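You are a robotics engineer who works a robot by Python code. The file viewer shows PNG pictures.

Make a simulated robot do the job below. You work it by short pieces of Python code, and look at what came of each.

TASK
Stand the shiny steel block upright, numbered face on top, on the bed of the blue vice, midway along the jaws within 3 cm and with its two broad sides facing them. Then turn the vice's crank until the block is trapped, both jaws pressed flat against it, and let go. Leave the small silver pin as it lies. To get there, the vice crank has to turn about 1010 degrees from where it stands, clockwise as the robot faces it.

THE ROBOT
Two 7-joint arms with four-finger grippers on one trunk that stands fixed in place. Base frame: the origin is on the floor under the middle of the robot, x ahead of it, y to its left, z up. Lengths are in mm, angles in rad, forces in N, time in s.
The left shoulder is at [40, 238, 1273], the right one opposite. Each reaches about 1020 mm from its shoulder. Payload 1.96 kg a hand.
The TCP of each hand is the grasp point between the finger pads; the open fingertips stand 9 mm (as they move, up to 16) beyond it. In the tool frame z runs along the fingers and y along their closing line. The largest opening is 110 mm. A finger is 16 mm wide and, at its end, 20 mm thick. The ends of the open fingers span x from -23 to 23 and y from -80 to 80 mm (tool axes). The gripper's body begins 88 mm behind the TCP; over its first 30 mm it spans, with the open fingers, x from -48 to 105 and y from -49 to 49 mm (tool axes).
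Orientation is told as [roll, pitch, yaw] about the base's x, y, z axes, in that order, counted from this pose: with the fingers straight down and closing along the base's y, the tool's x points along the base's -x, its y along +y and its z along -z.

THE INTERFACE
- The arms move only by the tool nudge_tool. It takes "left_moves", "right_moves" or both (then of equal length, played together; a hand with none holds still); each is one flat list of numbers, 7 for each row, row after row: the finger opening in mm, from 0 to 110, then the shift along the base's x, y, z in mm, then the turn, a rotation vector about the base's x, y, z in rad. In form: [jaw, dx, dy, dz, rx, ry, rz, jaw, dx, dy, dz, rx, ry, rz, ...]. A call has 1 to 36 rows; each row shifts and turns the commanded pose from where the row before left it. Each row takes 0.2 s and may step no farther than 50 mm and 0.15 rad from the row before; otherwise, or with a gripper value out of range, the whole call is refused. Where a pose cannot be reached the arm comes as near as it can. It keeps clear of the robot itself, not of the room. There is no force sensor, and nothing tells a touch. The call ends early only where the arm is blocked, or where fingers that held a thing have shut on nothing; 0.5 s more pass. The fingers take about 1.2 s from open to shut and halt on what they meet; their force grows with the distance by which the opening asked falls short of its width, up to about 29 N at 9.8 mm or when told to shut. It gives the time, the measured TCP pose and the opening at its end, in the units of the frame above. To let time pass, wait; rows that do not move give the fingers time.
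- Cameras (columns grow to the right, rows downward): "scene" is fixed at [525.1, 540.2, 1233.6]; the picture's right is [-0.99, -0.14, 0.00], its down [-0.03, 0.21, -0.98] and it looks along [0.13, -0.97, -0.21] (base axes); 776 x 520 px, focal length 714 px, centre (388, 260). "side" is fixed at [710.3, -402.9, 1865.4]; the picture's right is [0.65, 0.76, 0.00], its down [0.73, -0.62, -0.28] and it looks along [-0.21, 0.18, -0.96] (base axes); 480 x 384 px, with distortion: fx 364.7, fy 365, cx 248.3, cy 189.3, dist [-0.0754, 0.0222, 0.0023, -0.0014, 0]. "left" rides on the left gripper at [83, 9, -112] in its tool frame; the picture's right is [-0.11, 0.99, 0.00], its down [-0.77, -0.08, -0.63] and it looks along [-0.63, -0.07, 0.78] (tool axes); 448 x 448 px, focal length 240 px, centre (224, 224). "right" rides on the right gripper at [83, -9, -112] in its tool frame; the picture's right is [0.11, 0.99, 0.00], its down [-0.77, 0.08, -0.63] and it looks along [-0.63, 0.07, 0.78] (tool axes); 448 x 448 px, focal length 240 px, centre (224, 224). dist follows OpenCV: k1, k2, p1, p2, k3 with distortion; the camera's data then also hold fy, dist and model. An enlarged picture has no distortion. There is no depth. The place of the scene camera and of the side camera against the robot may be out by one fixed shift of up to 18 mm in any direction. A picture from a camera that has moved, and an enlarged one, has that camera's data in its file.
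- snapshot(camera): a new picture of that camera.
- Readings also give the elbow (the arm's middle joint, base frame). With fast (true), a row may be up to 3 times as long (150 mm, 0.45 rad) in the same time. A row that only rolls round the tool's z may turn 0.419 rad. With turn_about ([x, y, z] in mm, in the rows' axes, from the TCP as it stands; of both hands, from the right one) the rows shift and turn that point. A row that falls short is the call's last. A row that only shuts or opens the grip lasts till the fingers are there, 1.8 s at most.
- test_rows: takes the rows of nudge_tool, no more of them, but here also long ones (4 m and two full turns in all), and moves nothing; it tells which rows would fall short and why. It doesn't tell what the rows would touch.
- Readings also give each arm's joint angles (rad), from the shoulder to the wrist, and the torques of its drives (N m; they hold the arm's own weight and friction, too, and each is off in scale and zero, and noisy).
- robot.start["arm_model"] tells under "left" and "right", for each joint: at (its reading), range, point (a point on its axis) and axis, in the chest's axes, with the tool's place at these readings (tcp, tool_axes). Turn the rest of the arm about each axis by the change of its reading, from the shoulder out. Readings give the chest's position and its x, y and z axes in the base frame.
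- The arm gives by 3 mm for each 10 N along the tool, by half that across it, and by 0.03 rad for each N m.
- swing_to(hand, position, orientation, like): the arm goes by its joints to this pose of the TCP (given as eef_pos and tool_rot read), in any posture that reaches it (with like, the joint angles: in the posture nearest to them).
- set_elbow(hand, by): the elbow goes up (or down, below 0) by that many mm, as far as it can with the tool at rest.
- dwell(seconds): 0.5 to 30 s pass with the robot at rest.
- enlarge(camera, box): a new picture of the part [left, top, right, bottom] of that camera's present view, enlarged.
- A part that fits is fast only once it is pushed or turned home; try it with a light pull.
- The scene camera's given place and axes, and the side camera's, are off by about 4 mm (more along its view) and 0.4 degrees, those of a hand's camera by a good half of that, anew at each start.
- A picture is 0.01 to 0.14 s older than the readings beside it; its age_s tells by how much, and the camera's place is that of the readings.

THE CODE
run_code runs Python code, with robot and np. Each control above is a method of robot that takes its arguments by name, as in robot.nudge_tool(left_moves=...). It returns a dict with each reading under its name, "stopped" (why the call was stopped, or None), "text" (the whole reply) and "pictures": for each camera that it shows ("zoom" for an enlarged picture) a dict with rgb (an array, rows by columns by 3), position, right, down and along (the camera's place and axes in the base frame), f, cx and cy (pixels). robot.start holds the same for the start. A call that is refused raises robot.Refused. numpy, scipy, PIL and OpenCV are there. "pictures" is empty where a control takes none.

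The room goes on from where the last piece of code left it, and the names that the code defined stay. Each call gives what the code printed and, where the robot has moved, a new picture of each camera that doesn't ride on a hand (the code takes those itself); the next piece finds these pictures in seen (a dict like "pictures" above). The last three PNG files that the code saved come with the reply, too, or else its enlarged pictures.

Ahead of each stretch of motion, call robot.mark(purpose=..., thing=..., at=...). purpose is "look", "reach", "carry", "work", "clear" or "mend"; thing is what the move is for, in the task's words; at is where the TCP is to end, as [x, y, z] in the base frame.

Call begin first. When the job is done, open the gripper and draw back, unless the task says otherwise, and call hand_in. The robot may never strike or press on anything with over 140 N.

Request:
begin()

```text
The code runs in /workdir/runs/start0.
clock: 0.0
left_eef_pos: [443.2, 56.3, 1203.4]
left_tool_rot: [-0.002, 0.0, -0.357]
left_gripper_width: 109.9
left_joint angles: [1.934, 0.45, -1.559, 2.058, -1.813, 1.904, -2.503]
left_joint torques: [23.27, -0.84, 8.7, -2.72, -0.05, 0.06, 0.29]
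left_elbow: [424.0, 399.9, 1419.4]
right_eef_pos: [398.3, -453.6, 1185.3]
right_tool_rot: [0.0, -0.001, -0.362]
right_gripper_width: 109.8
right_joint angles: [1.52, -0.267, 1.086, 2.152, 0.248, 2.634, 0.489]
right_joint torques: [21.22, -0.5, -8.75, -3.57, -0.27, -0.12, 0.03]
right_elbow: [477.0, -149.5, 1268.9]
chest position: [-0.4, 0.4, 1273.9]
chest axes: [[1.0, 0.0, 0.0], [0.0, 1.0, 0.0], [0.0, 0.0, 1.0]]
at 0 s; pictures: scene, side
```

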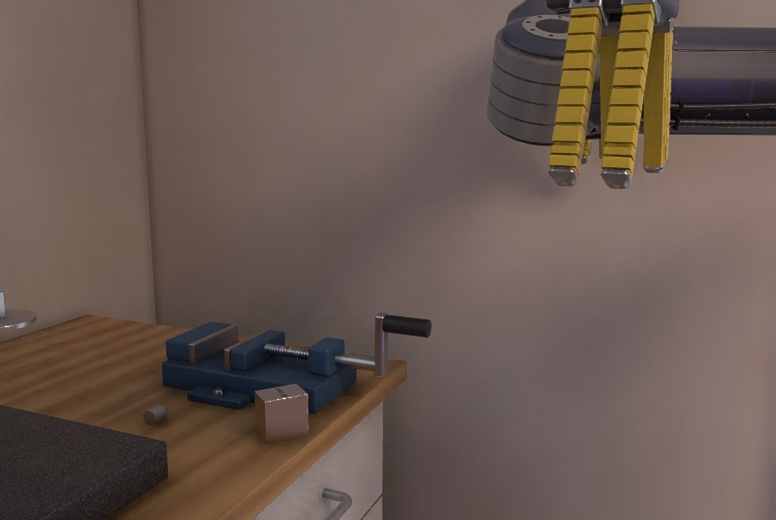

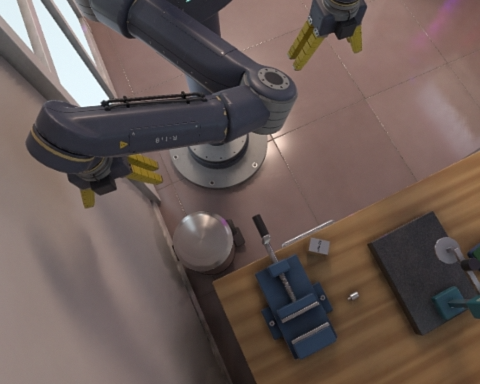

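```python
from PIL import Image
import json
print(robot.start.keys())
print(robot.start['arm_model'])
for k,p in robot.start['pictures'].items():
    print(k,{a:b for a,b in p.items() if a!='rgb'})
def save(p,name,scale=1):
    im=Image.fromarray(p['rgb'])
    if scale!=1: im=im.resize((im.width*scale,im.height*scale),Image.BICUBIC)
    im.save(name)
z1=robot.enlarge(camera='scene',box=[140,280,450,470])['pictures']['zoom']
z2=robot.enlarge(camera='side',box=[225,205,385,365])['pictures']['zoom']
for p in (z1,z2): print({a:b for a,b in p.items() if a!='rgb'},p['rgb'].shape)
save(z1,'z1.png');save(z2,'z2.png')
```

```text
dict_keys(['stopped', 'text', 'clock', 'left_eef_pos', 'left_tool_rot', 'left_gripper_width', 'left_joint angles', 'left_joint torques', 'left_elbow', 'right_eef_pos', 'right_tool_rot', 'right_gripper_width', 'right_joint angles', 'right_joint torques', 'right_elbow', 'chest position', 'chest axes', 'pictures', 'arm_model'])
{'left': {'at': [1.93452, 0.44977, -1.55893, 2.05774, -1.81357, 1.90433, -2.50298], 'range': [[-1.15192, 2.96706], [-0.40143, 2.56563], [-2.56563, 2.56563], [0.03491, 2.51327], [-2.86234, 2.86234], [-2.86234, 2.86234], [-3.00197, 3.00197]], 'point': [[40.0, 161.1, 0.0], [40.0, 238.3, 0.0], [151.7, 296.0, 42.5], [425.7, 400.9, 147.3], [452.3, 289.8, 158.8], [443.3, 56.4, 158.0], [443.3, 56.4, 103.0]], 'axis': [[0.0, -1.0, 0.0], [-0.3558, 0.0, 0.9346], [-0.8416, -0.4347, -0.3204], [0.3606, -0.0107, -0.9326], [0.0386, 0.9992, 0.0034], [0.7275, 0.4707, 0.4992], [0.0006, 0.0012, 1.0]], 'slides': [False, False, False, False, False, False, False], 'tcp': [443.2, 56.2, -69.8], 'tool_axes': [[-0.9365, 0.3506, 0.0001], [0.3506, 0.9365, -0.0014], [-0.0006, -0.0012, -1.0]]}, 'right': {'at': [1.52088, -0.26704, 1.08612, 2.15182, 0.24836, 2.63388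, 0.48852], 'range': [[-1.15192, 2.96706], [-0.40143, 2.56563], [-2.56563, 2.56563], [0.03491, 2.51327], [-2.86234, 2.86234], [-2.86234, 2.86234], [-3.00197, 3.00197]], 'point': [[40.0, -161.1, 0.0], [40.0, -238.3, 0.0], [167.9, -203.3, -6.4], [474.8, -149.8, -6.3], [471.5, -252.3, 45.2], [398.1, -452.8, 139.9], [398.1, -452.8, 84.9]], 'axis': [[0.0, -1.0, 0.0], [-0.0499, 0.0, -0.9988], [0.9633, 0.2639, -0.0481], [0.0786, -0.4493, -0.8899], [-0.3144, -0.8583, 0.4056], [0.1101, -0.8592, -0.4996], [0.0, -0.0006, -1.0]], 'slides': [False, False, False, False, False, False, False], 'tcp': [398.1, -452.9, -87.9], 'tool_axes': [[-0.9356, 0.3532, -0.0002], [0.3532, 0.9356, -0.0006], [0.0, -0.0006, -1.0]]}}
scene {'position': array([ 525.1,  540.2, 1233.6]), 'right': array([-0.9906, -0.1367,  0.    ]), 'down': array([-0.0285,  0.2066, -0.978 ]), 'along': array([ 0.1337, -0.9688, -0.2086]), 'f': 714.3, 'cx': 388.0, 'cy': 260.0, 'age_s': 0.079}
right {'position': array([ 317.5, -431.4, 1297. ]), 'right': array([ 2.518e-01,  9.677e-01, -2.000e-04]), 'down': array([ 0.7512, -0.1954,  0.6305]), 'along': array([ 0.6101, -0.159 , -0.7762]), 'f': 239.9, 'cx': 224.0, 'cy': 224.0, 'age_s': 0.023}
left {'position': array([ 369.5,   93.2, 1316.6]), 'right': array([ 4.481e-01,  8.940e-01, -1.000e-04]), 'down': array([ 0.6948, -0.3483,  0.6292]), 'along': array([ 0.5625, -0.282 , -0.7772]), 'f': 239.9, 'cx': 224.0, 'cy': 224.0, 'age_s': 0.034}
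side {'position': array([ 710.3, -402.9, 1865.4]), 'right': array([0.648 , 0.7616, 0.    ]), 'down': array([ 0.7318, -0.6226, -0.2771]), 'along': array([-0.2111,  0.1796, -0.9608]), 'f': 364.7, 'cx': 248.3, 'cy': 189.3, 'fy': 365.0, 'dist': array([-0.0754,  0.0222,  0.0023, -0.0014,  0.    ]), 'model': 'radial', 'age_s': 0.113}
{'position': array([ 525.1,  540.2, 1233.6]), 'right': array([-0.9906, -0.1367,  0.    ]), 'down': array([-0.0285,  0.2066, -0.978 ]), 'along': array([ 0.1337, -0.9688, -0.2086]), 'f': 1788.2, 'cx': 620.8, 'cy': -27.9, 'age_s': 0.079} (520, 776, 3)
{'position': array([ 710.3, -402.9, 1865.4]), 'right': array([0.648 , 0.7616, 0.    ]), 'down': array([ 0.7318, -0.6226, -0.2771]), 'along': array([-0.2111,  0.1796, -0.9608]), 'f': 854.0, 'cx': 103.1, 'cy': -36.9, 'age_s': 0.113} (384, 480, 3)
at 0 s; pictures: z1.png, z2.png
```

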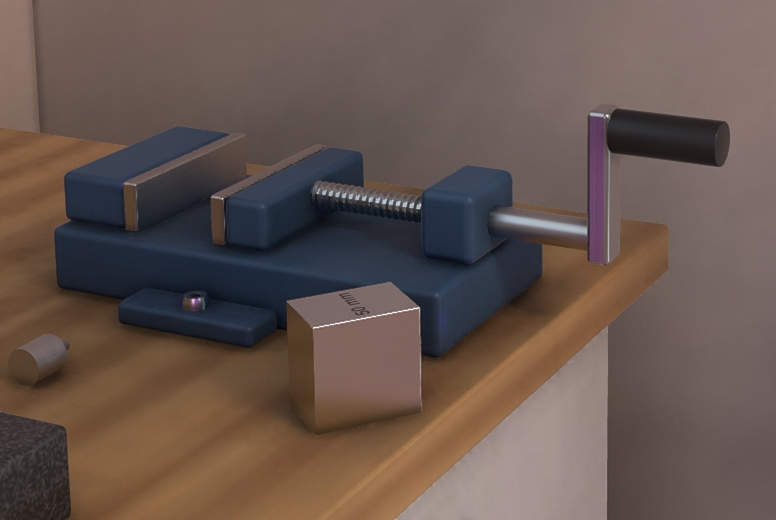

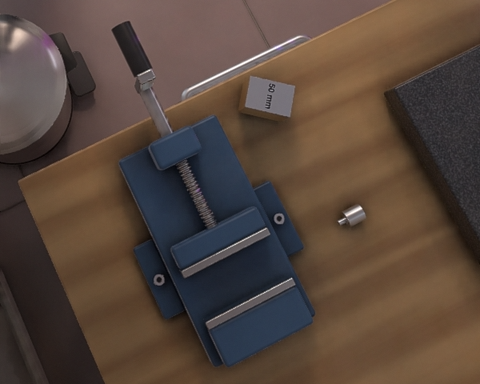

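```python
S=robot.start['pictures']
save(S['left'],'l.png',2);save(S['right'],'r.png',2)
z3=robot.enlarge(camera='side',box=[290,220,350,268])['pictures']['zoom']
save(z3,'z3.png',2)
print({a:b for a,b in z3.items() if a!='rgb'})
```

```text
{'position': array([ 710.3, -402.9, 1865.4]), 'right': array([0.648 , 0.7616, 0.    ]), 'down': array([ 0.7318, -0.6226, -0.2771]), 'along': array([-0.2111,  0.1796, -0.9608]), 'f': 2873.9, 'cx': -329.0, 'cy': -241.3, 'age_s': 0.113}
at 0 s; pictures: l.png, r.png, z3.png
```

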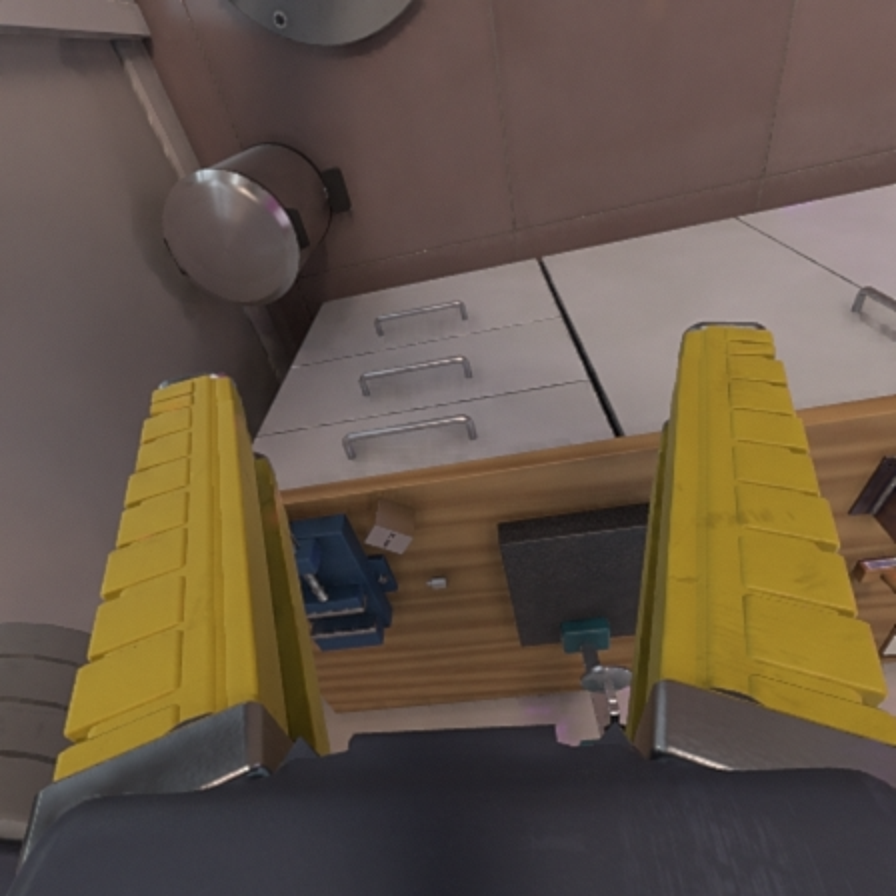

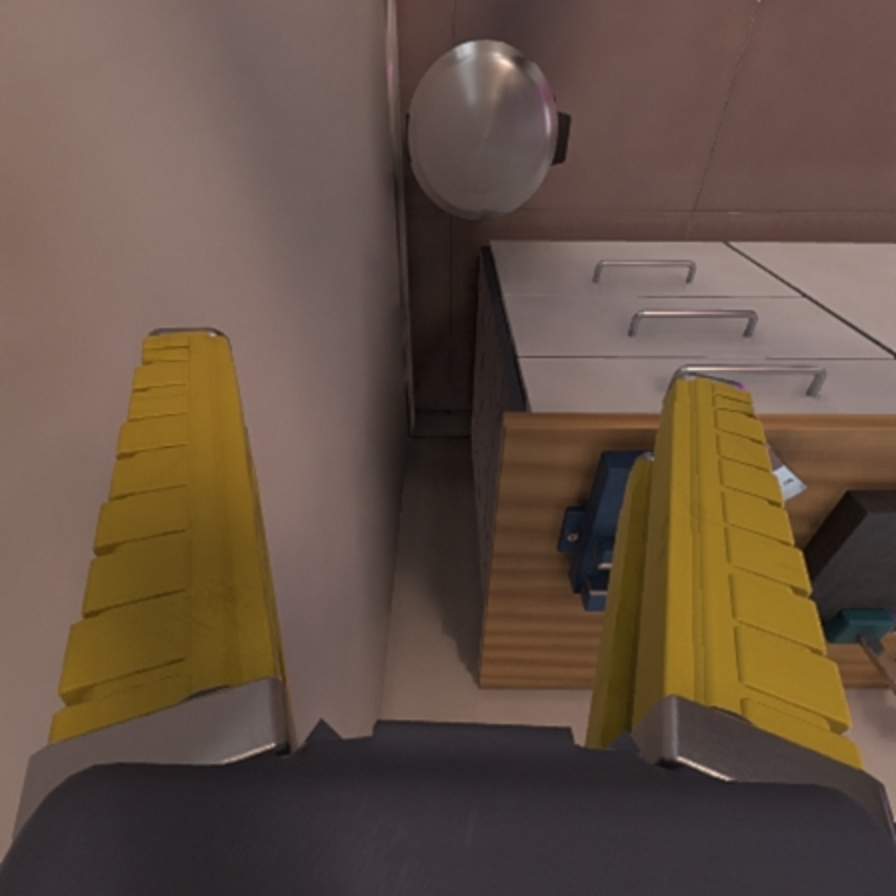

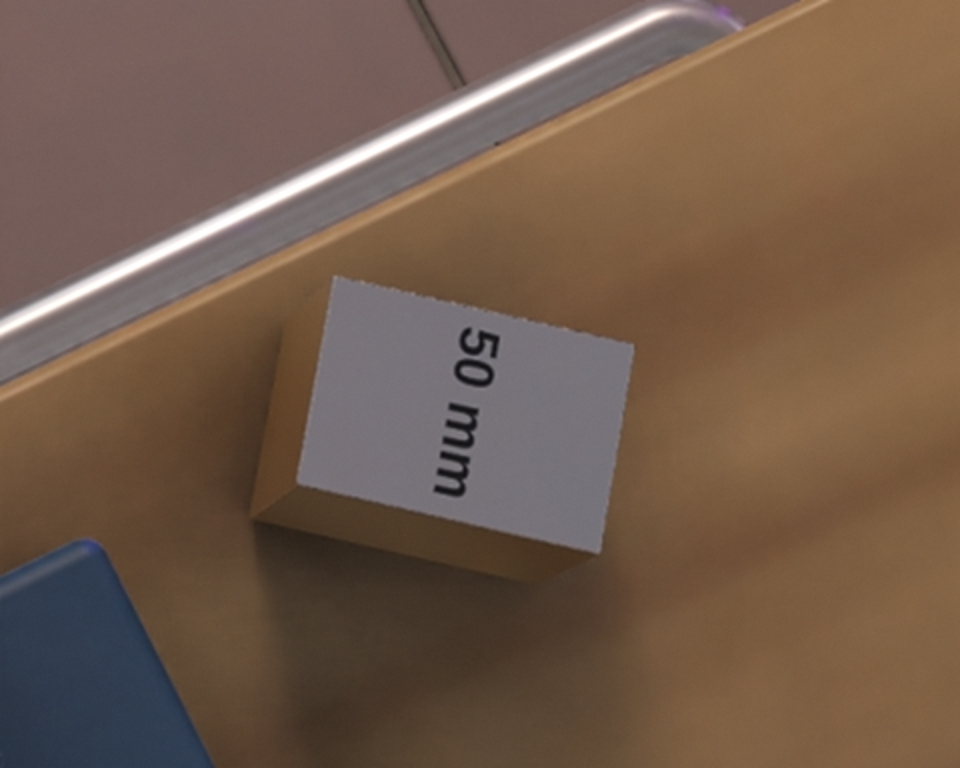

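```python
def ray(p,u,v):
    d=p['along']+p['right']*(u-p['cx'])/p['f']+p['down']*(v-p['cy'])/p.get('fy',p['f'])
    return np.array(p['position'],float),d/np.linalg.norm(d)
def tri(*obs):
    A=np.zeros((3,3));b=np.zeros(3);rs=[]
    for p,u,v in obs:
        o,d=ray(p,u,v);M=np.eye(3)-np.outer(d,d);A+=M;b+=M@o;rs.append((o,M))
    x=np.linalg.solve(A,b)
    return np.round(x,1),[round(float(np.linalg.norm(M@(x-o))),1) for o,M in rs]
def onz(p,u,v,z):
    o,d=ray(p,u,v);return o+d*(z-o[2])/d[2]
def proj(p,X):
    d=np.array(X,float)-p['position'];z=d@p['along']
    return np.array([p['cx']+p['f']*(d@p['right'])/z,p['cy']+p['f']*(d@p['down'])/z])
def zoom(cam,box): return robot.enlarge(camera=cam,box=box)['pictures']['zoom']
z4=zoom('scene',[215,370,345,457]);save(z4,'z4.png')
z5=zoom('scene',[160,305,300,399]);save(z5,'z5.png')
z6=zoom('scene',[305,298,445,392]);save(z6,'z6.png')
```

```text
at 0 s; pictures: z4.png, z5.png, z6.png
```

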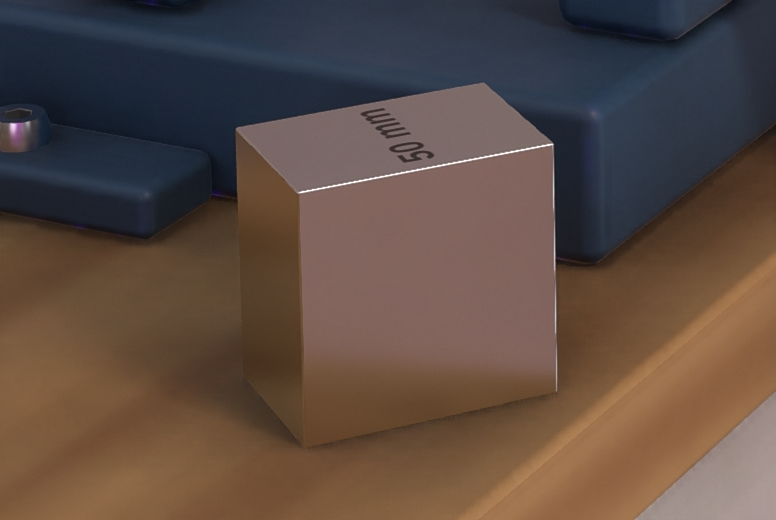

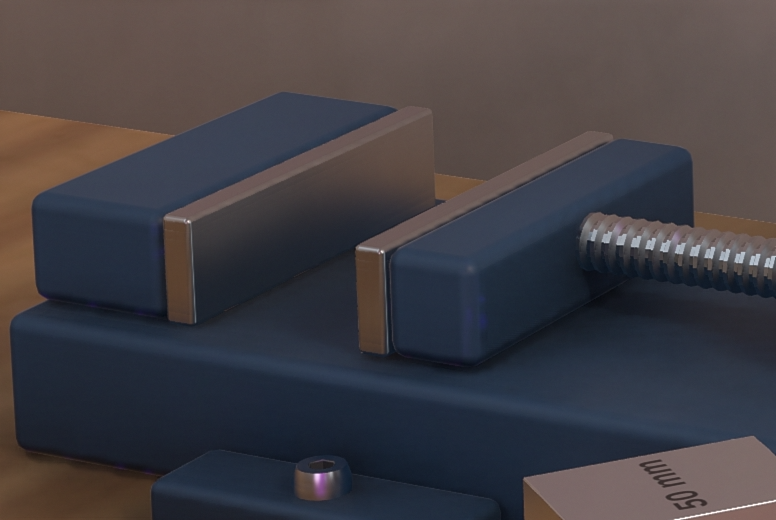

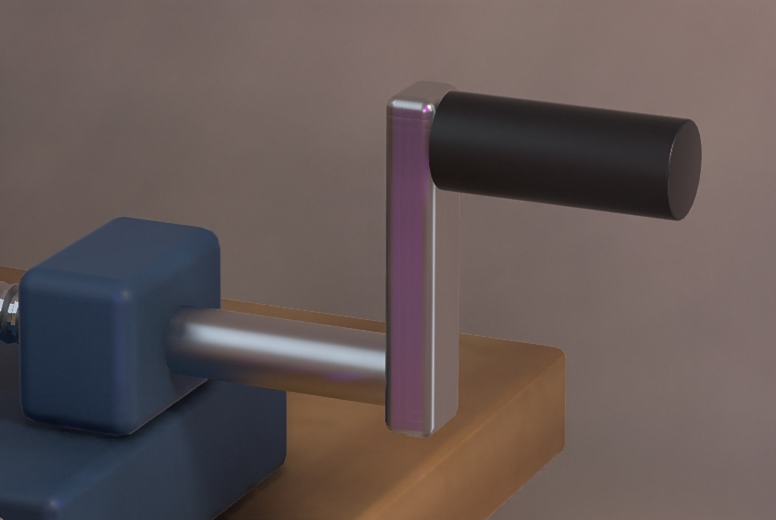

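```python
z7=zoom('side',[265,290,355,362]);save(z7,'z7.png',2)
z8=zoom('side',[230,208,320,280]);save(z8,'z8.png',2)
z9=zoom('left',[140,235,235,330]);save(z9,'z9.png',2)
```

```text
at 0 s; pictures: z7.png, z8.png, z9.png
```

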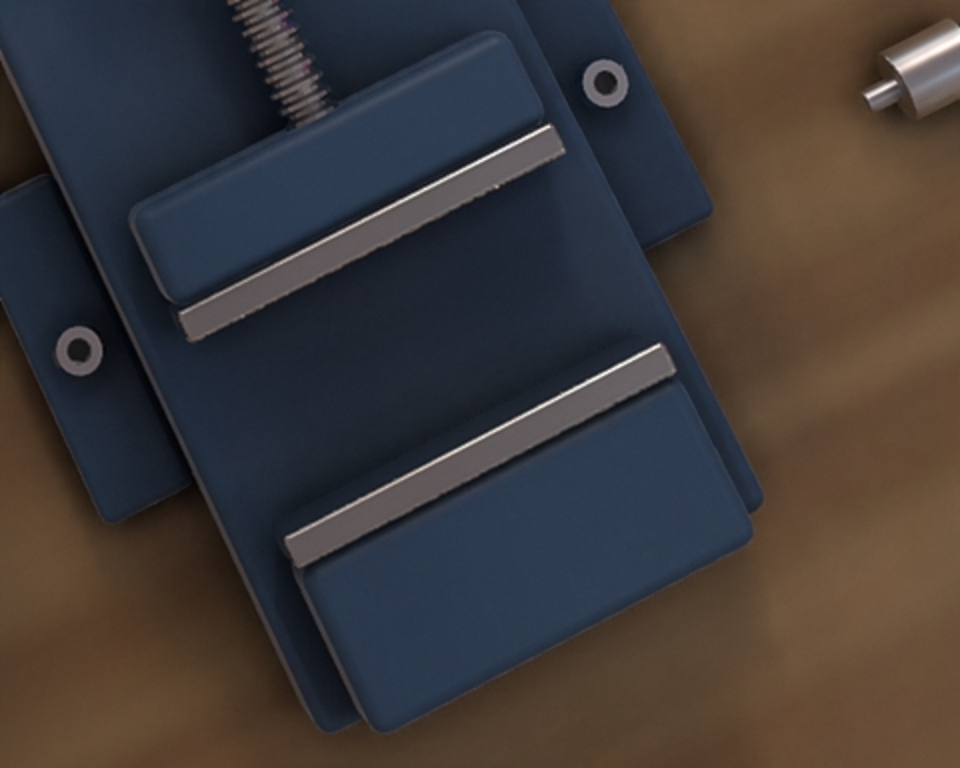

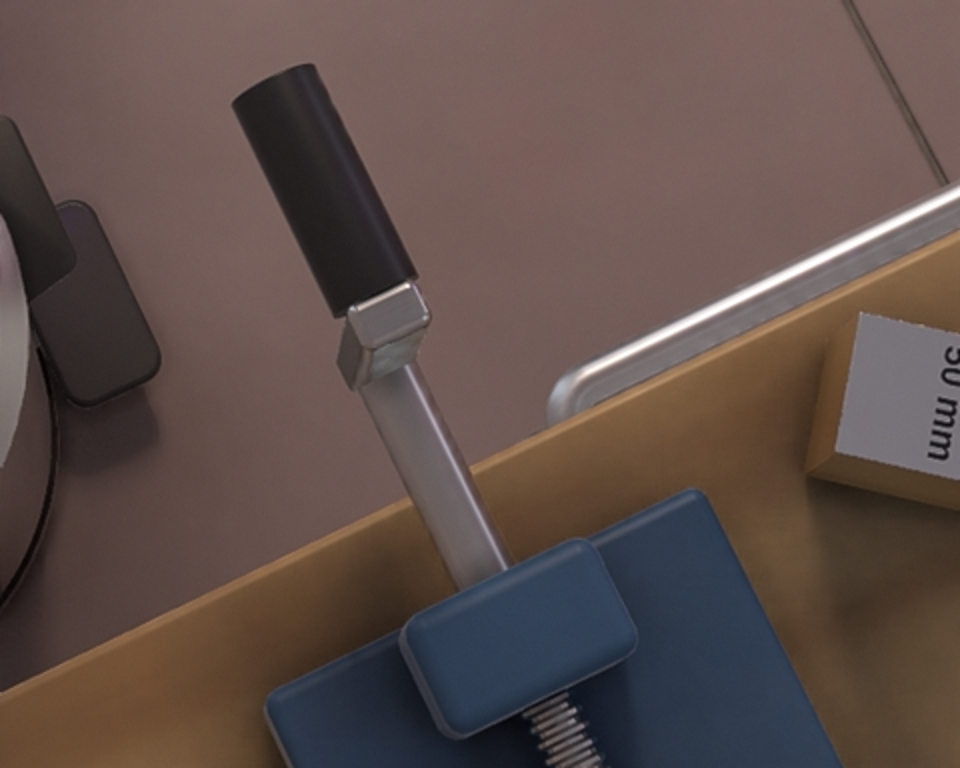

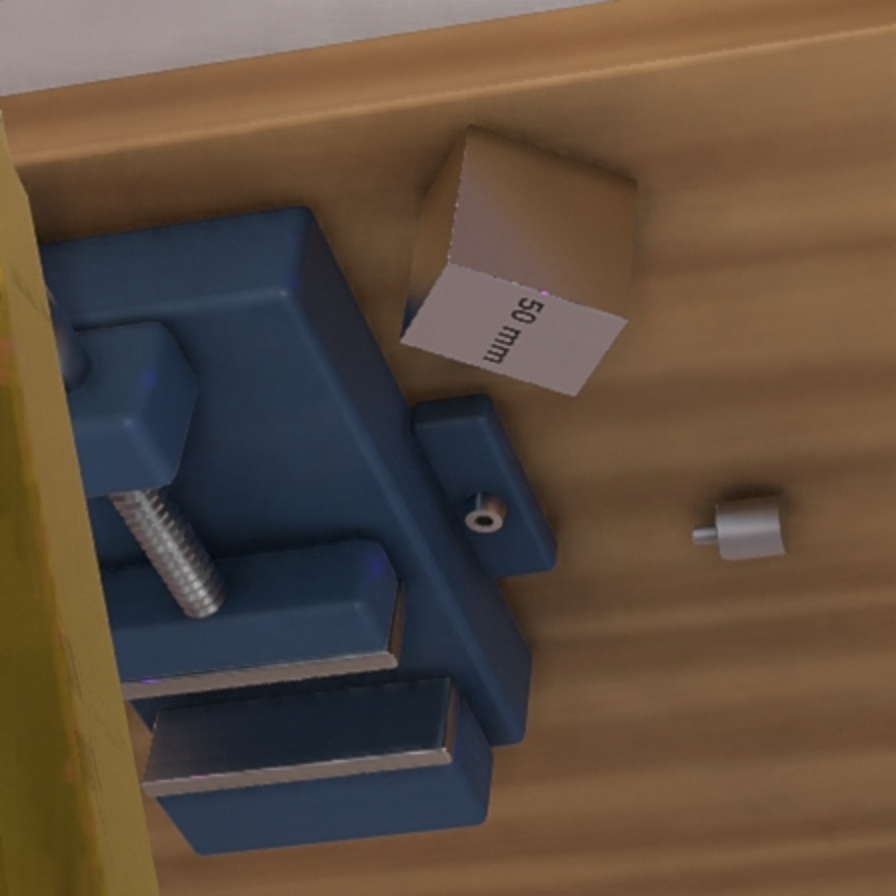

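```python
pts={
'A':((z3,334/2,276/2),(z4,553,144),(z9,449/2,262/2)),
'B':((z3,634/2,344/2),(z4,300,192),(z9,627/2,320/2)),
'C':((z3,600/2,552/2),(z4,236,128),(z9,576/2,396/2)),
'D':((z3,297/2,484/2),(z4,485,83),(z9,401/2,342/2)),
'Cb':((z3,541/2,583/2),(z4,243,378),None),
'bolt':((z7,605/2,83/2),(z5,321,464),(z9,484/2,520/2)),
'fixL':((z7,663/2,343/2),(z5,191,219),(z9,446/2,750/2)),
'fixR':((z7,283/2,538/2),(z5,433,108),(z9,144/2,783/2)),
'movL':((z7,566/2,151/2),(z5,356,247),(z9,398/2,667/2)),
'movR':((z7,190/2,342/2),(z5,590,131),None),
'knob':((z8,274/2,84/2),(z6,685,169),None),
}
for k,v in pts.items():
    x,e=tri(v[0],v[1]);s=f'{k} {x} {e}'
    if v[2]:
        o,d=ray(*v[2]);r=(o+d*((x-o)@d))-x; s+=f' left-off {np.round(r,1)}'
    print(s)
```

```text
A [ 711.5 -185.6  922.6] [3.8, 3.8] left-off [8.4 5.1 4. ]
B [ 751.1 -155.9  923.3] [3.5, 3.5] left-off [7.8 5.7 4.3]
C [ 772.  -183.4  923.1] [3.6, 3.6] left-off [7.9 5.7 4.4]
D [ 732.1 -213.4  922.4] [3.6, 3.6] left-off [8.6 5.  4.3]
Cb [ 772.4 -183.1  872.7] [3.7, 3.7]
bolt [ 846.  -261.2  890.2] [3.8, 3.8] left-off [7.7 5.2 4.6]
fixL [ 890.4 -297.7  933.7] [2.9, 2.9] left-off [8.1 5.9 5.3]
fixR [ 865.  -394.1  932.3] [3.6, 3.6] left-off [9.1 5.4 5.3]
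movL [ 845.  -285.3  933.3] [3.4, 3.4] left-off [8.4 5.1 5.7]
movR [ 819.4 -382.   932. ] [3.8, 3.8]
knob [ 584.  -267.   979.1] [4.0, 4.0]
at 0 s; pictures: none, as the robot has not moved
```

```python
z10=zoom('right',[240,200,350,310]);save(z10,'z10.png',2)
z11=zoom('right',[360,200,435,275]);save(z11,'z11.png',2)
z12=zoom('scene',[500,60,720,207]);save(z12,'z12.png')
```

```text
at 0 s; pictures: z10.png, z11.png, z12.png
```

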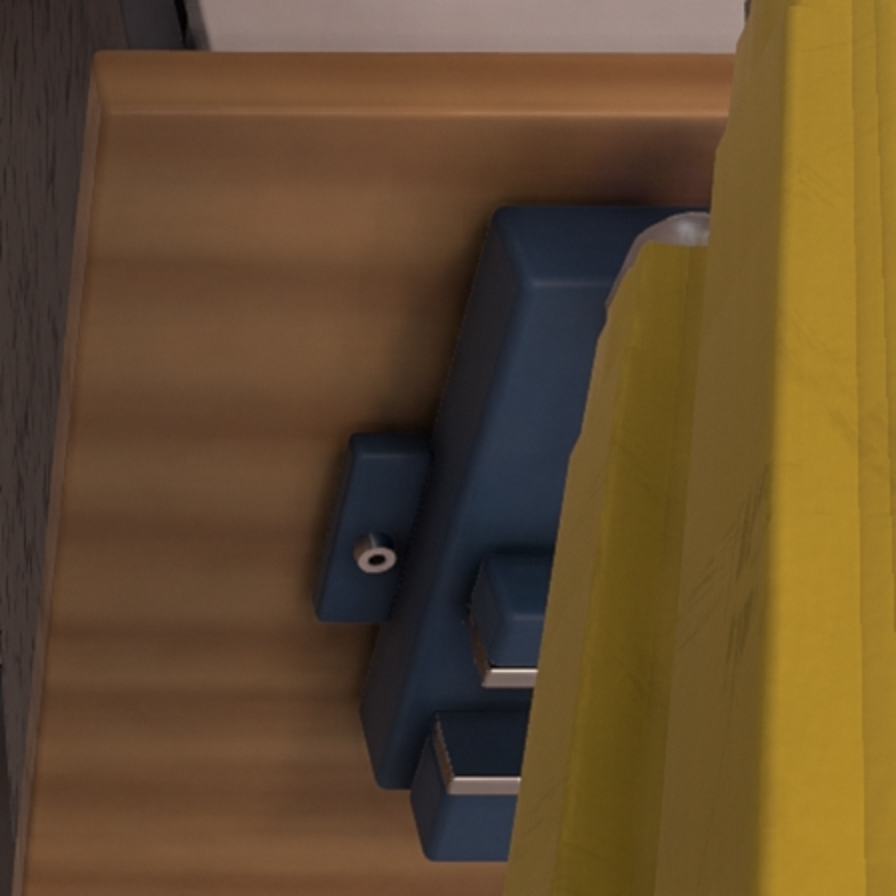

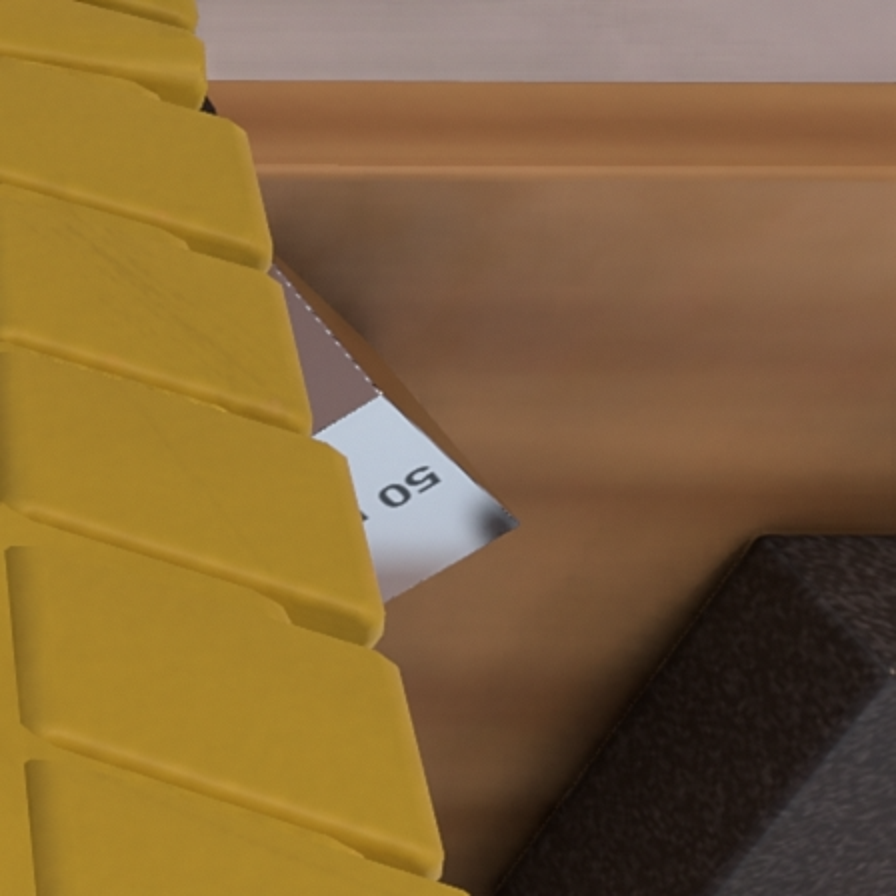

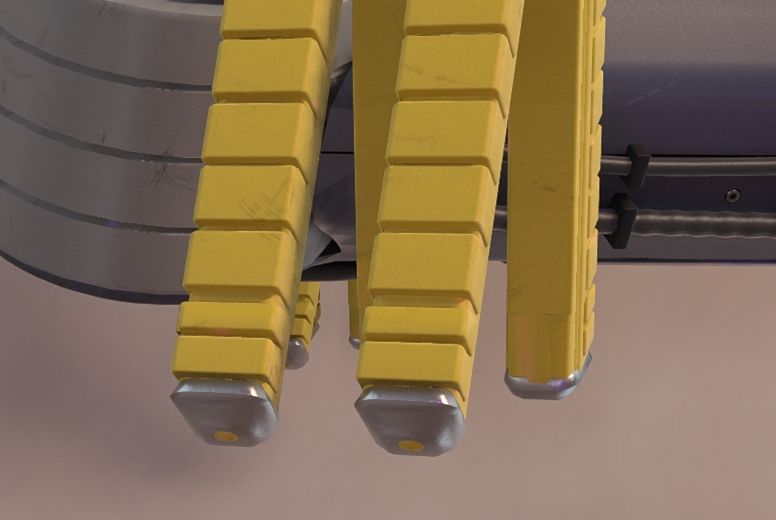

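```python
from scipy.optimize import least_squares
from scipy.spatial.transform import Rotation as Rot
print(tri((z9,449/2,262/2),(z11,381/2,396/2)),tri((z9,627/2,320/2),(z11,521/2,522/2)),tri((z9,144/2,783/2),(z10,449/2,777/2)))
OBS=[]
for k,v in pts.items():
    for c,o in zip(('side','scene','left'),v):
        if o: OBS.append((k,c)+o)
OBS+=[('A','right',z11,381/2,396/2),('B','right',z11,521/2,522/2),('fixR','right',z10,449/2,777/2),('movR','right',z10,482/2,687/2),
('boltR','right',z10,377/2,559/2),('boltR','side',z7,79/2,351/2)]
cams=['side','scene','left','right']
def bundle(OBS,show=True):
    names=sorted({o[0] for o in OBS})
    X0=np.array([tri(*[o[2:] for o in OBS if o[0]==n])[0] for n in names])
    def corr(c,p,v):
        i=cams.index(c);t=v[3+6*i:6+6*i];r=v[6+6*i:9+6*i]
        M=np.array([p['right'],p['down'],p['along']]).T
        M2=M@Rot.from_rotvec(r).as_matrix()
        q=dict(p);q['position']=p['position']+M@t+(v[:3] if i<2 else 0)
        q['right'],q['down'],q['along']=M2.T
        return q
    def res(v):
        X=v[27:].reshape(-1,3);r=list(v[:3]/10)
        for i in range(4):
            st=np.array([2,2,3.5])*(1 if i<2 else .6);sr=np.radians(.25)*(1 if i<2 else .6)
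            r+=list(v[3+6*i:6+6*i]/st)+list(v[6+6*i:9+6*i]/sr)
        for n,c,p,u,w in OBS:
            o,d=ray(corr(c,p,v),u,w);x=X[names.index(n)]-o
            r+=list((x-d*(x@d))/0.5)
        return np.array(r)
    s=least_squares(res,np.r_[np.zeros(27),X0.ravel()],x_scale='jac')
    P={n:s.x[27:].reshape(-1,3)[i] for i,n in enumerate(names)}
    if show:
        sd=np.sqrt(np.diag(np.linalg.inv(s.jac.T@s.jac)))
        print('cost',s.cost,'shift',s.x[:3].round(1))
        for i,c in enumerate(cams): print(c,s.x[3+6*i:6+6*i].round(1),np.degrees(s.x[6+6*i:9+6*i]).round(2))
        for i,n in enumerate(names): print(n,P[n].round(1),sd[27+3*i:30+3*i].round(1))
    return P,(lambda c,p:corr(c,p,s.x))
P,fix=bundle(OBS)
```

```text
(array([ 719. , -179.9,  926.9]), [0.4, 0.4]) (array([ 758.4, -150.2,  926.8]), [0.9, 0.9]) (array([ 873.9, -388.7,  937.1]), [0.6, 0.6])
cost 7.929562987243437 shift [4.8 7.2 2.2]
side [ 0.7  0.9 -0. ] [-0.2   0.14 -0.07]
scene [ 0.9 -0.2 -1.6] [ 0.29  0.1  -0.14]
left [-0.4 -0.1 -0.3] [-0.   -0.06  0.06]
right [0.2 0.1 0.5] [-0.    0.05  0.09]
A [ 717.9 -180.4  928.1] [2.  1.4 2.2]
B [ 757.4 -150.8  928.2] [2.1 1.5 2.2]
C [ 778.3 -178.3  928.4] [2.2 1.5 2.2]
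Cb [ 778.8 -178.   878.2] [2.2 1.5 2.4]
D [ 738.5 -208.2  928.1] [2.1 1.5 2.2]
bolt [ 852.1 -256.2  896. ] [2.4 1.6 2.4]
boltR [ 814.3 -397.1  896. ] [2.4 1.7 2.6]
fixL [ 896.4 -292.3  940. ] [2.5 1.6 2.3]
fixR [ 871.  -388.3  939.1] [2.5 1.7 2.3]
knob [ 590.3 -261.3  984.9] [1.8 1.6 2.3]
movL [ 851.2 -280.1  939.8] [2.4 1.6 2.3]
movR [ 825.5 -376.   939.4] [2.4 1.6 2.3]
at 0 s; pictures: none, as the robot has not moved
```

```python
def viceframe(P):
    j=(P['fixL']-P['fixR'])+(P['movL']-P['movR'])+(P['bolt']-P['boltR']);j[2]=0;j/=np.linalg.norm(j)
    U=np.array([j[1],-j[0],0]);G=(P['fixL']+P['fixR']+P['movL']+P['movR'])/4
    return U,j,G
U,V,G=viceframe(P);Z=np.array([0,0,1.])
print(np.degrees(np.arctan2(U[1],U[0])),G)
def loc(x): return np.round([(x-G)@U,(x-G)@V,x[2]],1)
for n in P: print(n,loc(P[n]))
def onplane(p,u,v,n,x0):
    o,d=ray(p,u,v);return o+d*((x0-o)@n)/(d@n)
s5=fix('scene',z5);s6=fix('scene',z6);s8=fix('side',z8);s7=fix('side',z7)
print('plate bottom',loc(onplane(s5,195,323,V,G+50*V)),loc(onplane(s5,360,352,V,G+50*V)))
print('bed corner',loc(tri((s8,697/2,492/2),(fix('scene',z4),595,113),(fix('left',z9),286/2,293/2))[0]))
for nm,u,v in [('shaft top',386,333),('shaft bot',386,402),('sh top2',190,308),('sh bot2',190,376),('knob end',685,169),('knob top',688,119),('knob bot',680,220),('knob root top',450,91),('root bot',443,190)]:
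    print(nm,loc(onplane(s6,u,v,V,G)))
print('screw end',loc(onplane(s5,595,241,V,G)))
for nm,u,v in [('arm bot',430,436),('arm bot far',387,430),('arm top',430,103)]:
    print(nm,loc(onplane(s6,u,v,V,G+9*V)))
for nm,u,v,z in [('k1',232,104,985),('k2',314,64,985),('k3',336,317,985),('k4',418,276,985),('s1',363,392,928),('s2',416,364,928),('s3',459,591,928),('s4',513,567,928),('edge',0,692,878),('edge',955,233,878)]:
    print(nm,loc(onz(s8,u/2,v/2,z)))
R0=S['right']
print('wall',loc(onz(R0,410/2,430/2,0)),loc(onz(R0,392/2,20/2,0)),'bench corner',loc(onz(z10,105/2,112/2,878)))
print('right tcp',loc(np.array(robot.start['right_eef_pos'])),'shoulder',loc(np.array([40,-238,1273.])))
```

```text
-14.958498561413162 [ 861.03306592 -334.17624961  939.59904041]
A [-178.   111.6  928.1]
B [-147.5  150.4  928.2]
C [-120.1  129.3  928.4]
Cb [-119.7  129.7  878.2]
D [-150.9   90.1  928.1]
bolt [-28.8  73.1 896. ]
boltR [-28.9 -72.9 896. ]
fixL [ 23.4  49.6 940. ]
fixR [ 23.6 -49.7 939.1]
knob [-2.804e+02  6.000e-01  9.849e+02]
movL [-23.5  49.7 939.8]
movR [-23.5 -49.6 939.4]
plate bottom [ 23.   50.  914.6] [-23.4  50.  914.2]
bed corner [-157.3   57.9  911.1]
shaft top [-210.2    0.   938. ]
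shaft bot [-210.2   -0.   921.8]
sh top2 [-161.4    0.   937.2]
sh bot2 [-161.2   -0.   920.8]
knob end [-280.2   -0.   984.8]
knob top [-280.7   -0.   995.9]
knob bot [-279.2   -0.   973.2]
knob root top [-225.6   -0.   995.8]
root bot [-223.9   -0.   973.1]
screw end [-55.7  -0.  929.8]
arm bot [-224.8    9.   919.1]
arm bot far [-214.4    9.   919. ]
arm top [-224.7    9.   995.4]
k1 [-280.3  -10.3  985. ]
k2 [-280.6   11.1  985. ]
k3 [-225.3  -10.2  985. ]
k4 [-225.7   11.   985. ]
s1 [-212.7   -6.7  928. ]
s2 [-213.2    8.   928. ]
s3 [-160.3   -6.8  928. ]
s4 [-159.8    7.4  928. ]
edge [-189.2 -116.7  878. ]
edge [-188.6  154.3  878. ]
wall [ 476.  -356.7    0. ] [-559.3 -348.     0. ] bench corner [-188.8 -169.5  878. ]
right tcp [-416.2 -234.8 1185.3] shoulder [-818. -119. 1273.]
at 0 s; pictures: none, as the robot has not moved
```

```python
AM=robot.start['arm_model'];CH=np.array(robot.start['chest position'])
def fk(h,q,allp=False):
    m=AM[h];R=np.eye(3);t=np.zeros(3);ps=[]
    for i in range(7):
        p=np.array(m['point'][i]);a=np.array(m['axis'][i]);a=a/np.linalg.norm(a)
        ps.append(R@p+t+CH)
        Ri=Rot.from_rotvec(a*(q[i]-m['at'][i])).as_matrix()
        t=t+R@(p-Ri@p);R=R@Ri
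    out=(R@np.array(m['tcp'])+t+CH,R@np.array(m['tool_axes']).T)
    return out+(ps,) if allp else out
RD=np.diag([-1.,1,-1])
def rpy2R(r): return Rot.from_euler('xyz',r).as_matrix()@RD
def R2rpy(R): return Rot.from_matrix(R@RD).as_euler('xyz')
def toolR(yaw,tilt): return rpy2R([0,-tilt,yaw])
q0=np.array(robot.start['right_joint angles'])
for q4 in (0.035,0.3,0.5,0.7,1.0):
    q=q0.copy();q[3]=q4;ps=fk('right',q,True)[2];print(q4,np.linalg.norm(ps[5]-ps[1]))
yawV=np.arctan2(U[1],U[0])
BC=(P['A']+P['B']+P['C']+P['D'])/4;d=P['B']-P['A']+P['C']-P['D'];yawB=np.arctan2(d[1],d[0])-np.pi/2
print(BC,np.degrees(yawB))
def rows_between(poses,p0,R0):
    rows=[]
    for j,p,R in poses:
        rows+=[float(j)]+list(map(float,p-p0))+list(map(float,Rot.from_matrix(R@R0.T).as_rotvec()));p0,R0=p,R
    return rows
pR=np.array(robot.start['right_eef_pos']);RR=rpy2R(robot.start['right_tool_rot'])
for t in (5,10,13,16,20,25):
    th=np.radians(t);Rb=toolR(yawB,th);Rv=toolR(yawV,th)
    pl=np.r_[G[:2],958]
    w=pl-228*Rv[:,2];print('tilt',t,np.linalg.norm(w-np.array([40,-238,1274])))
    poses=[(80,BC+[0,0,80],Rb),(80,BC+[0,0,-5],Rb),(80,BC+[0,0,90],Rb),(80,pl+[0,0,55],Rv),(80,pl,Rv)]
    print(robot.test_rows(right_moves=rows_between(poses,pR,RR))['text'])
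```

```text
0.035 787.0340634128833
0.3 787.1971930246607
0.5 778.3182363010709
0.7 761.7913898628586
1.0 723.0633213995908
[ 748.03268777 -179.41480404  928.228576  ] -53.10861677492737
tilt 5 811.8659291023571
right hand would fall short: row 1, 2, 3, 4, 5 (row 1: the arm would meet the robot's body; short by 269.0 mm and 0.314 rad; no clear posture reaches the last pose from here; it does with the tool turned by [0.262, -0.454, 0.035] rad about the base axes)
tilt 10 792.7820140100284
right hand would fall short: row 1, 2, 3, 4, 5 (row 1: the arm would meet the robot's body; short by 285.0 mm and 0.349 rad; no clear posture reaches the last pose from here; it does with the tool turned by [0.262, -0.454, 0.07] rad about the base axes)
tilt 13 781.5818141313721
right hand would fall short: row 1, 2, 3, 4 (row 1: the arm would meet the robot's body; short by 296.0 mm and 0.384 rad; another posture of the arm reaches the last pose)
tilt 16 770.6177875838293
right hand would fall short: row 1, 2, 3, 4 (row 1: the arm would meet the robot's body; short by 306.0 mm and 0.401 rad; another posture of the arm reaches the last pose)
tilt 20 756.4373076602577
right hand would fall short: row 1, 2, 3, 4 (row 1: the arm would meet the robot's body; short by 347.0 mm and 0.489 rad; another posture of the arm reaches the last pose)
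tilt 25 739.5559250400938
right hand would fall short: row 1, 2, 3, 4 (row 1: the arm would meet the robot's body; short by 321.0 mm and 0.471 rad; another posture of the arm reaches the last pose)
at 0 s; pictures: scene, side
```

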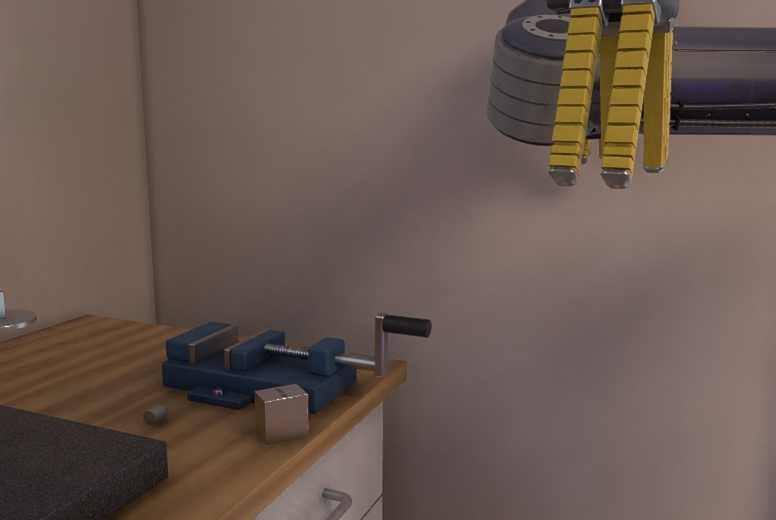

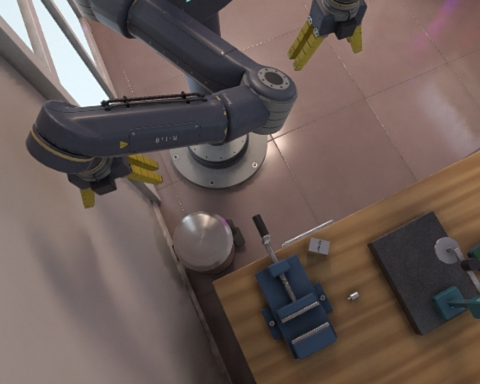

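```python
LIM=np.array(AM['right']['range'])
def ik(h,p,R,q,w=0.02,qref=None):
    qref=q if qref is None else qref
    def r(x):
        pp,RR_=fk(h,x)
        return np.r_[(pp-p)/100,3*Rot.from_matrix(RR_@R.T).as_rotvec(),w*(x-qref)]
    s=least_squares(r,np.clip(q,LIM[:,0]+1e-3,LIM[:,1]-1e-3),bounds=(LIM[:,0],LIM[:,1]))
    return s.x,np.linalg.norm(s.fun[:6])
np.set_printoptions(suppress=True,linewidth=160)
th=np.radians(17);Rb=toolR(yawB,th);Rv=toolR(yawV,th)
K=G-255*U;K[2]=985
Rc=toolR(yawV,np.pi/2)
def interp(p0,R0,p1,R1,s):
    return p0+(p1-p0)*s,Rot.from_rotvec(s*Rot.from_matrix(R1@R0.T).as_rotvec()).as_matrix()@R0
q=q0.copy()
for s in np.linspace(0,1,11):
    p,R=interp(pR,RR,BC+[0,0,80],Rb,s);q,e=ik('right',p,R,q);print(round(s,1),q.round(2),round(e,3),fk('right',q,True)[2][3].round())
rng=np.random.default_rng(0)
for nm,p,R in [('pick',BC,Rb),('place',pl,Rv),('crank',K,Rc)]:
    sol=[]
    for i in range(40):
        q,e=ik('right',p,R,rng.uniform(LIM[:,0],LIM[:,1]),w=0.005)
        if e<0.01: sol.append(q)
    print(nm)
    for q in sorted(sol,key=lambda q:(q[5]>0,q[2])): print(q.round(2),loc(fk('right',q,True)[2][3]))
```

```text
0.0 [ 1.52 -0.26  1.09  2.15  0.25  2.64  0.49] 0.0 [ 475. -150. 1267.]
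0.1 [ 1.44 -0.34  1.05  2.13  0.27  2.73  0.6 ] 0.0 [ 465. -118. 1236.]
0.2 [ 1.36 -0.4   1.    2.1   0.28  2.83  0.71] 0.0 [ 453.  -91. 1205.]
0.3 [ 1.3  -0.4   0.97  2.01  0.37  2.86  0.88] 0.236 [ 448.  -90. 1181.]
0.4 [ 1.22 -0.4   0.89  1.91  0.51  2.86  1.12] 0.408 [ 438.  -89. 1149.]
0.5 [ 1.1  -0.4   0.75  1.82  0.67  2.86  1.4 ] 0.458 [ 422.  -86. 1107.]
0.6 [ 1.01 -0.4   0.6   1.75  0.81  2.86  1.66] 0.376 [ 405.  -82. 1076.]
0.7 [ 0.96 -0.4   0.5   1.67  0.9   2.86  1.89] 0.207 [ 396.  -80. 1061.]
0.8 [ 0.95 -0.4   0.41  1.58  0.97  2.86  2.09] 0.0 [ 393.  -79. 1057.]
0.9 [ 0.93 -0.3   0.22  1.42  1.18  2.86  2.39] 0.0 [ 399. -114. 1045.]
1.0 [ 0.96 -0.25  0.1   1.25  1.51  2.64  2.83] 0.0 [ 409. -131. 1053.]
pick
[ 1.76  0.19 -2.41  1.19  2.11 -1.17  2.18] [-382.   -65.2 1333.4]
[ 1.58  0.31 -1.98  1.19  1.88 -1.51  2.31] [-374.8 -111.8 1265.9]
[ 1.23  0.33 -1.27  1.19  1.6  -2.05  2.4 ] [-395.3 -124.  1140.5]
[ 1.23  0.33 -1.26  1.19  1.6  -2.05  2.4 ] [-395.4 -123.9 1140. ]
[ 0.89  0.   -0.34  1.19  0.98 -2.51  2.14] [-469.9  -14.7 1019.8]
[ 0.88 -0.34  0.27  1.19  0.11 -2.23  1.53] [-521.4  103.4 1030.5]
[ 0.88 -0.34  0.28  1.19  0.1  -2.23  1.52] [-521.9  104.7 1031.2]
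[ 0.9  -0.4   0.39  1.19 -0.05 -2.15  1.41] [-528.2  123.6 1041.9]
[ 0.9  -0.4   0.4   1.19 -0.06 -2.14  1.41] [-528.7  125.  1042.8]
[ 1.74  0.21 -2.35  1.19 -1.74  1.22 -1.61] [-380.1  -72.8 1325.7]
[ 1.46  0.35 -1.74  1.19 -2.4   1.7  -1.82] [-377.6 -125.  1223.2]
[ 1.3   0.35 -1.41  1.19 -2.75  1.94 -2.01] [-388.  -128.1 1166.3]
[ 1.3   0.35 -1.4   1.19 -2.77  1.95 -2.02] [-388.7 -127.8 1163.7]
[ 1.05  0.23 -0.85  1.19  2.83  2.33 -2.49] [-422.8  -93.4 1074.6]
[ 0.89 -0.02 -0.31  1.19  2.1   2.51 -3.  ] [-472.8   -9.2 1018.2]
place
[ 1.56  0.36 -1.99  0.64  2.09 -1.24  0.9 ] [-375.4 -132.8 1253.9]
[ 1.55  0.36 -1.97  0.64  2.08 -1.25  0.91] [-375.5 -133.5 1252.3]
[ 1.43  0.38 -1.51  0.64  1.74 -1.43  0.97] [-379.2 -140.9 1214.8]
[ 1.18  0.21 -0.38  0.64  0.91 -1.79  0.86] [-397.2  -90.9 1137.2]
[ 1.16  0.08  0.11  0.64  0.47 -1.82  0.7 ] [-405.1  -47.5 1129. ]
[ 1.18  0.01  0.36  0.64  0.21 -1.8   0.6 ] [-408.2  -24.4 1133.7]
[ 1.19 -0.01  0.43  0.64  0.14 -1.78  0.57] [-408.9  -18.4 1136. ]
[ 1.19 -0.02  0.45  0.64  0.12 -1.78  0.56] [-409.   -16.9 1136.6]
[ 1.24 -0.09  0.76  0.64 -0.21 -1.69  0.43] [-410.8    7.7 1152.7]
[ 1.35 -0.16  1.24  0.64 -0.71 -1.52  0.25] [-410.    31.7 1188.2]
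[ 1.68 -0.05  2.57  0.64 -2.21 -0.99  0.19] [-391.1   -1.1 1293.2]
[ 1.68  0.26 -2.57  0.64 -1.08  1.03 -2.96] [-375.4 -100.9 1292. ]
[ 1.68  0.26 -2.57  0.64 -1.08  1.03 -2.96] [-375.4 -101.  1292. ]
[ 1.66  0.28 -2.47  0.64 -1.19  1.06 -2.94] [-375.  -107.6 1287. ]
[ 1.56  0.36 -2.01  0.64 -1.71  1.23 -2.92] [-375.3 -132.  1255.6]
[ 1.17  0.19 -0.31  0.64  2.86  1.81  2.86] [-398.5  -85.  1134.7]
[ 1.17  0.18 -0.27  0.64  2.82  1.81  2.84] [-399.2  -81.3 1133.4]
[1.18 0.02 0.31 0.64 2.27 1.8  2.63] [-407.7  -28.3 1132.4]
[ 1.2  -0.04  0.55  0.64  2.07  1.76  2.57] [-409.8   -8.3 1141. ]
[ 1.21 -0.06  0.61  0.64  2.03  1.74  2.56] [-410.1   -3.8 1143.8]
[ 1.22 -0.07  0.67  0.64  1.97  1.72  2.55] [-410.5    1.4 1147.5]
[ 1.37 -0.17  1.31  0.64  1.49  1.49  2.51] [-409.5   33.9 1194.7]
[ 1.39 -0.17  1.37  0.64  1.45  1.46  2.51] [-409.    35.2 1199.7]
[ 1.39 -0.17  1.4   0.64  1.43  1.45  2.51] [-408.8   35.7 1202. ]
[ 1.54 -0.16  1.91  0.64  1.03  1.23  2.58] [-402.6   33.4 1247.1]
[ 1.64 -0.09  2.36  0.64  0.62  1.06  2.72] [-394.9   13.2 1281.3]
crank
[ 1.58  0.48 -2.57  2.09  0.84 -2.57 -2.77] [-382.6 -198.7 1248.7]
[ 1.49  0.58 -2.42  2.09  0.67 -2.49 -2.99] [-394.2 -237.2 1219.4]
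[ 1.49  0.58 -2.41  2.09  0.66 -2.48 -3.  ] [-395.  -239.3 1217.6]
[ 1.49  0.58 -2.41  2.09  0.66 -2.48 -3.  ] [-395.  -239.3 1217.6]
[ 1.49  0.58 -2.41  2.09  0.66 -2.48 -3.  ] [-395.  -239.3 1217.6]
[ 1.35  0.68 -2.2   2.09  0.44 -2.35  3.  ] [-416.7 -279.9 1175.7]
[ 0.54  0.74 -1.11  2.09 -0.24 -1.69  2.01] [-562.3 -335.8  983.5]
[ 0.35  0.64 -0.83  2.09 -0.36 -1.49  1.77] [-612.  -315.9  934. ]
[ 0.34  0.63 -0.81  2.09 -0.37 -1.47  1.75] [-615.9 -313.6  930.4]
[ 0.27  0.56 -0.69  2.09 -0.42 -1.37  1.63] [-640.7 -297.1  908.4]
[ 0.11  0.33 -0.39  2.09 -0.49 -1.07  1.25] [-710.9 -224.8  856.6]
[ 0.03 -0.16  0.05  2.09 -0.25 -0.63  0.36] [-791.9  -42.6  837.6]
[ 0.03 -0.19  0.09  2.09 -0.2  -0.61  0.27] [-794.9  -27.5  840.3]
[ 0.03 -0.22  0.11  2.09 -0.15 -0.6   0.2 ] [-796.8  -16.   842.8]
[ 0.04 -0.27  0.16  2.09 -0.07 -0.58  0.07] [-799.5    4.   848. ]
[ 0.04 -0.27  0.16  2.09 -0.07 -0.58  0.06] [-799.6    5.   848.2]
[ 0.05 -0.34  0.22  2.09  0.05 -0.57 -0.11] [-801.6   30.5  856.4]
[ 0.07 -0.39  0.27  2.09  0.15 -0.56 -0.26] [-802.    51.6  864.6]
[ 0.97  0.79 -1.68  2.09  1.83  2.04 -2.02] [-478.2 -330.7 1083.3]
[ 0.68  0.78 -1.29  2.09  1.86  1.81 -2.11] [-532.8 -340.  1016.1]
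[ 0.66  0.77 -1.27  2.09  1.86  1.79 -2.12] [-536.4 -339.8 1011.9]
[ 0.64  0.77 -1.25  2.09  1.86  1.78 -2.12] [-539.7 -339.5 1008.3]
[ 0.05  0.15 -0.21  2.09  2.2   0.88 -2.64] [-749.6 -161.6  837.6]
[ 0.04 -0.23  0.12  2.09  2.7   0.6   3.  ] [-797.5  -11.2  843.9]
at 0 s; pictures: none, as the robot has not moved
```

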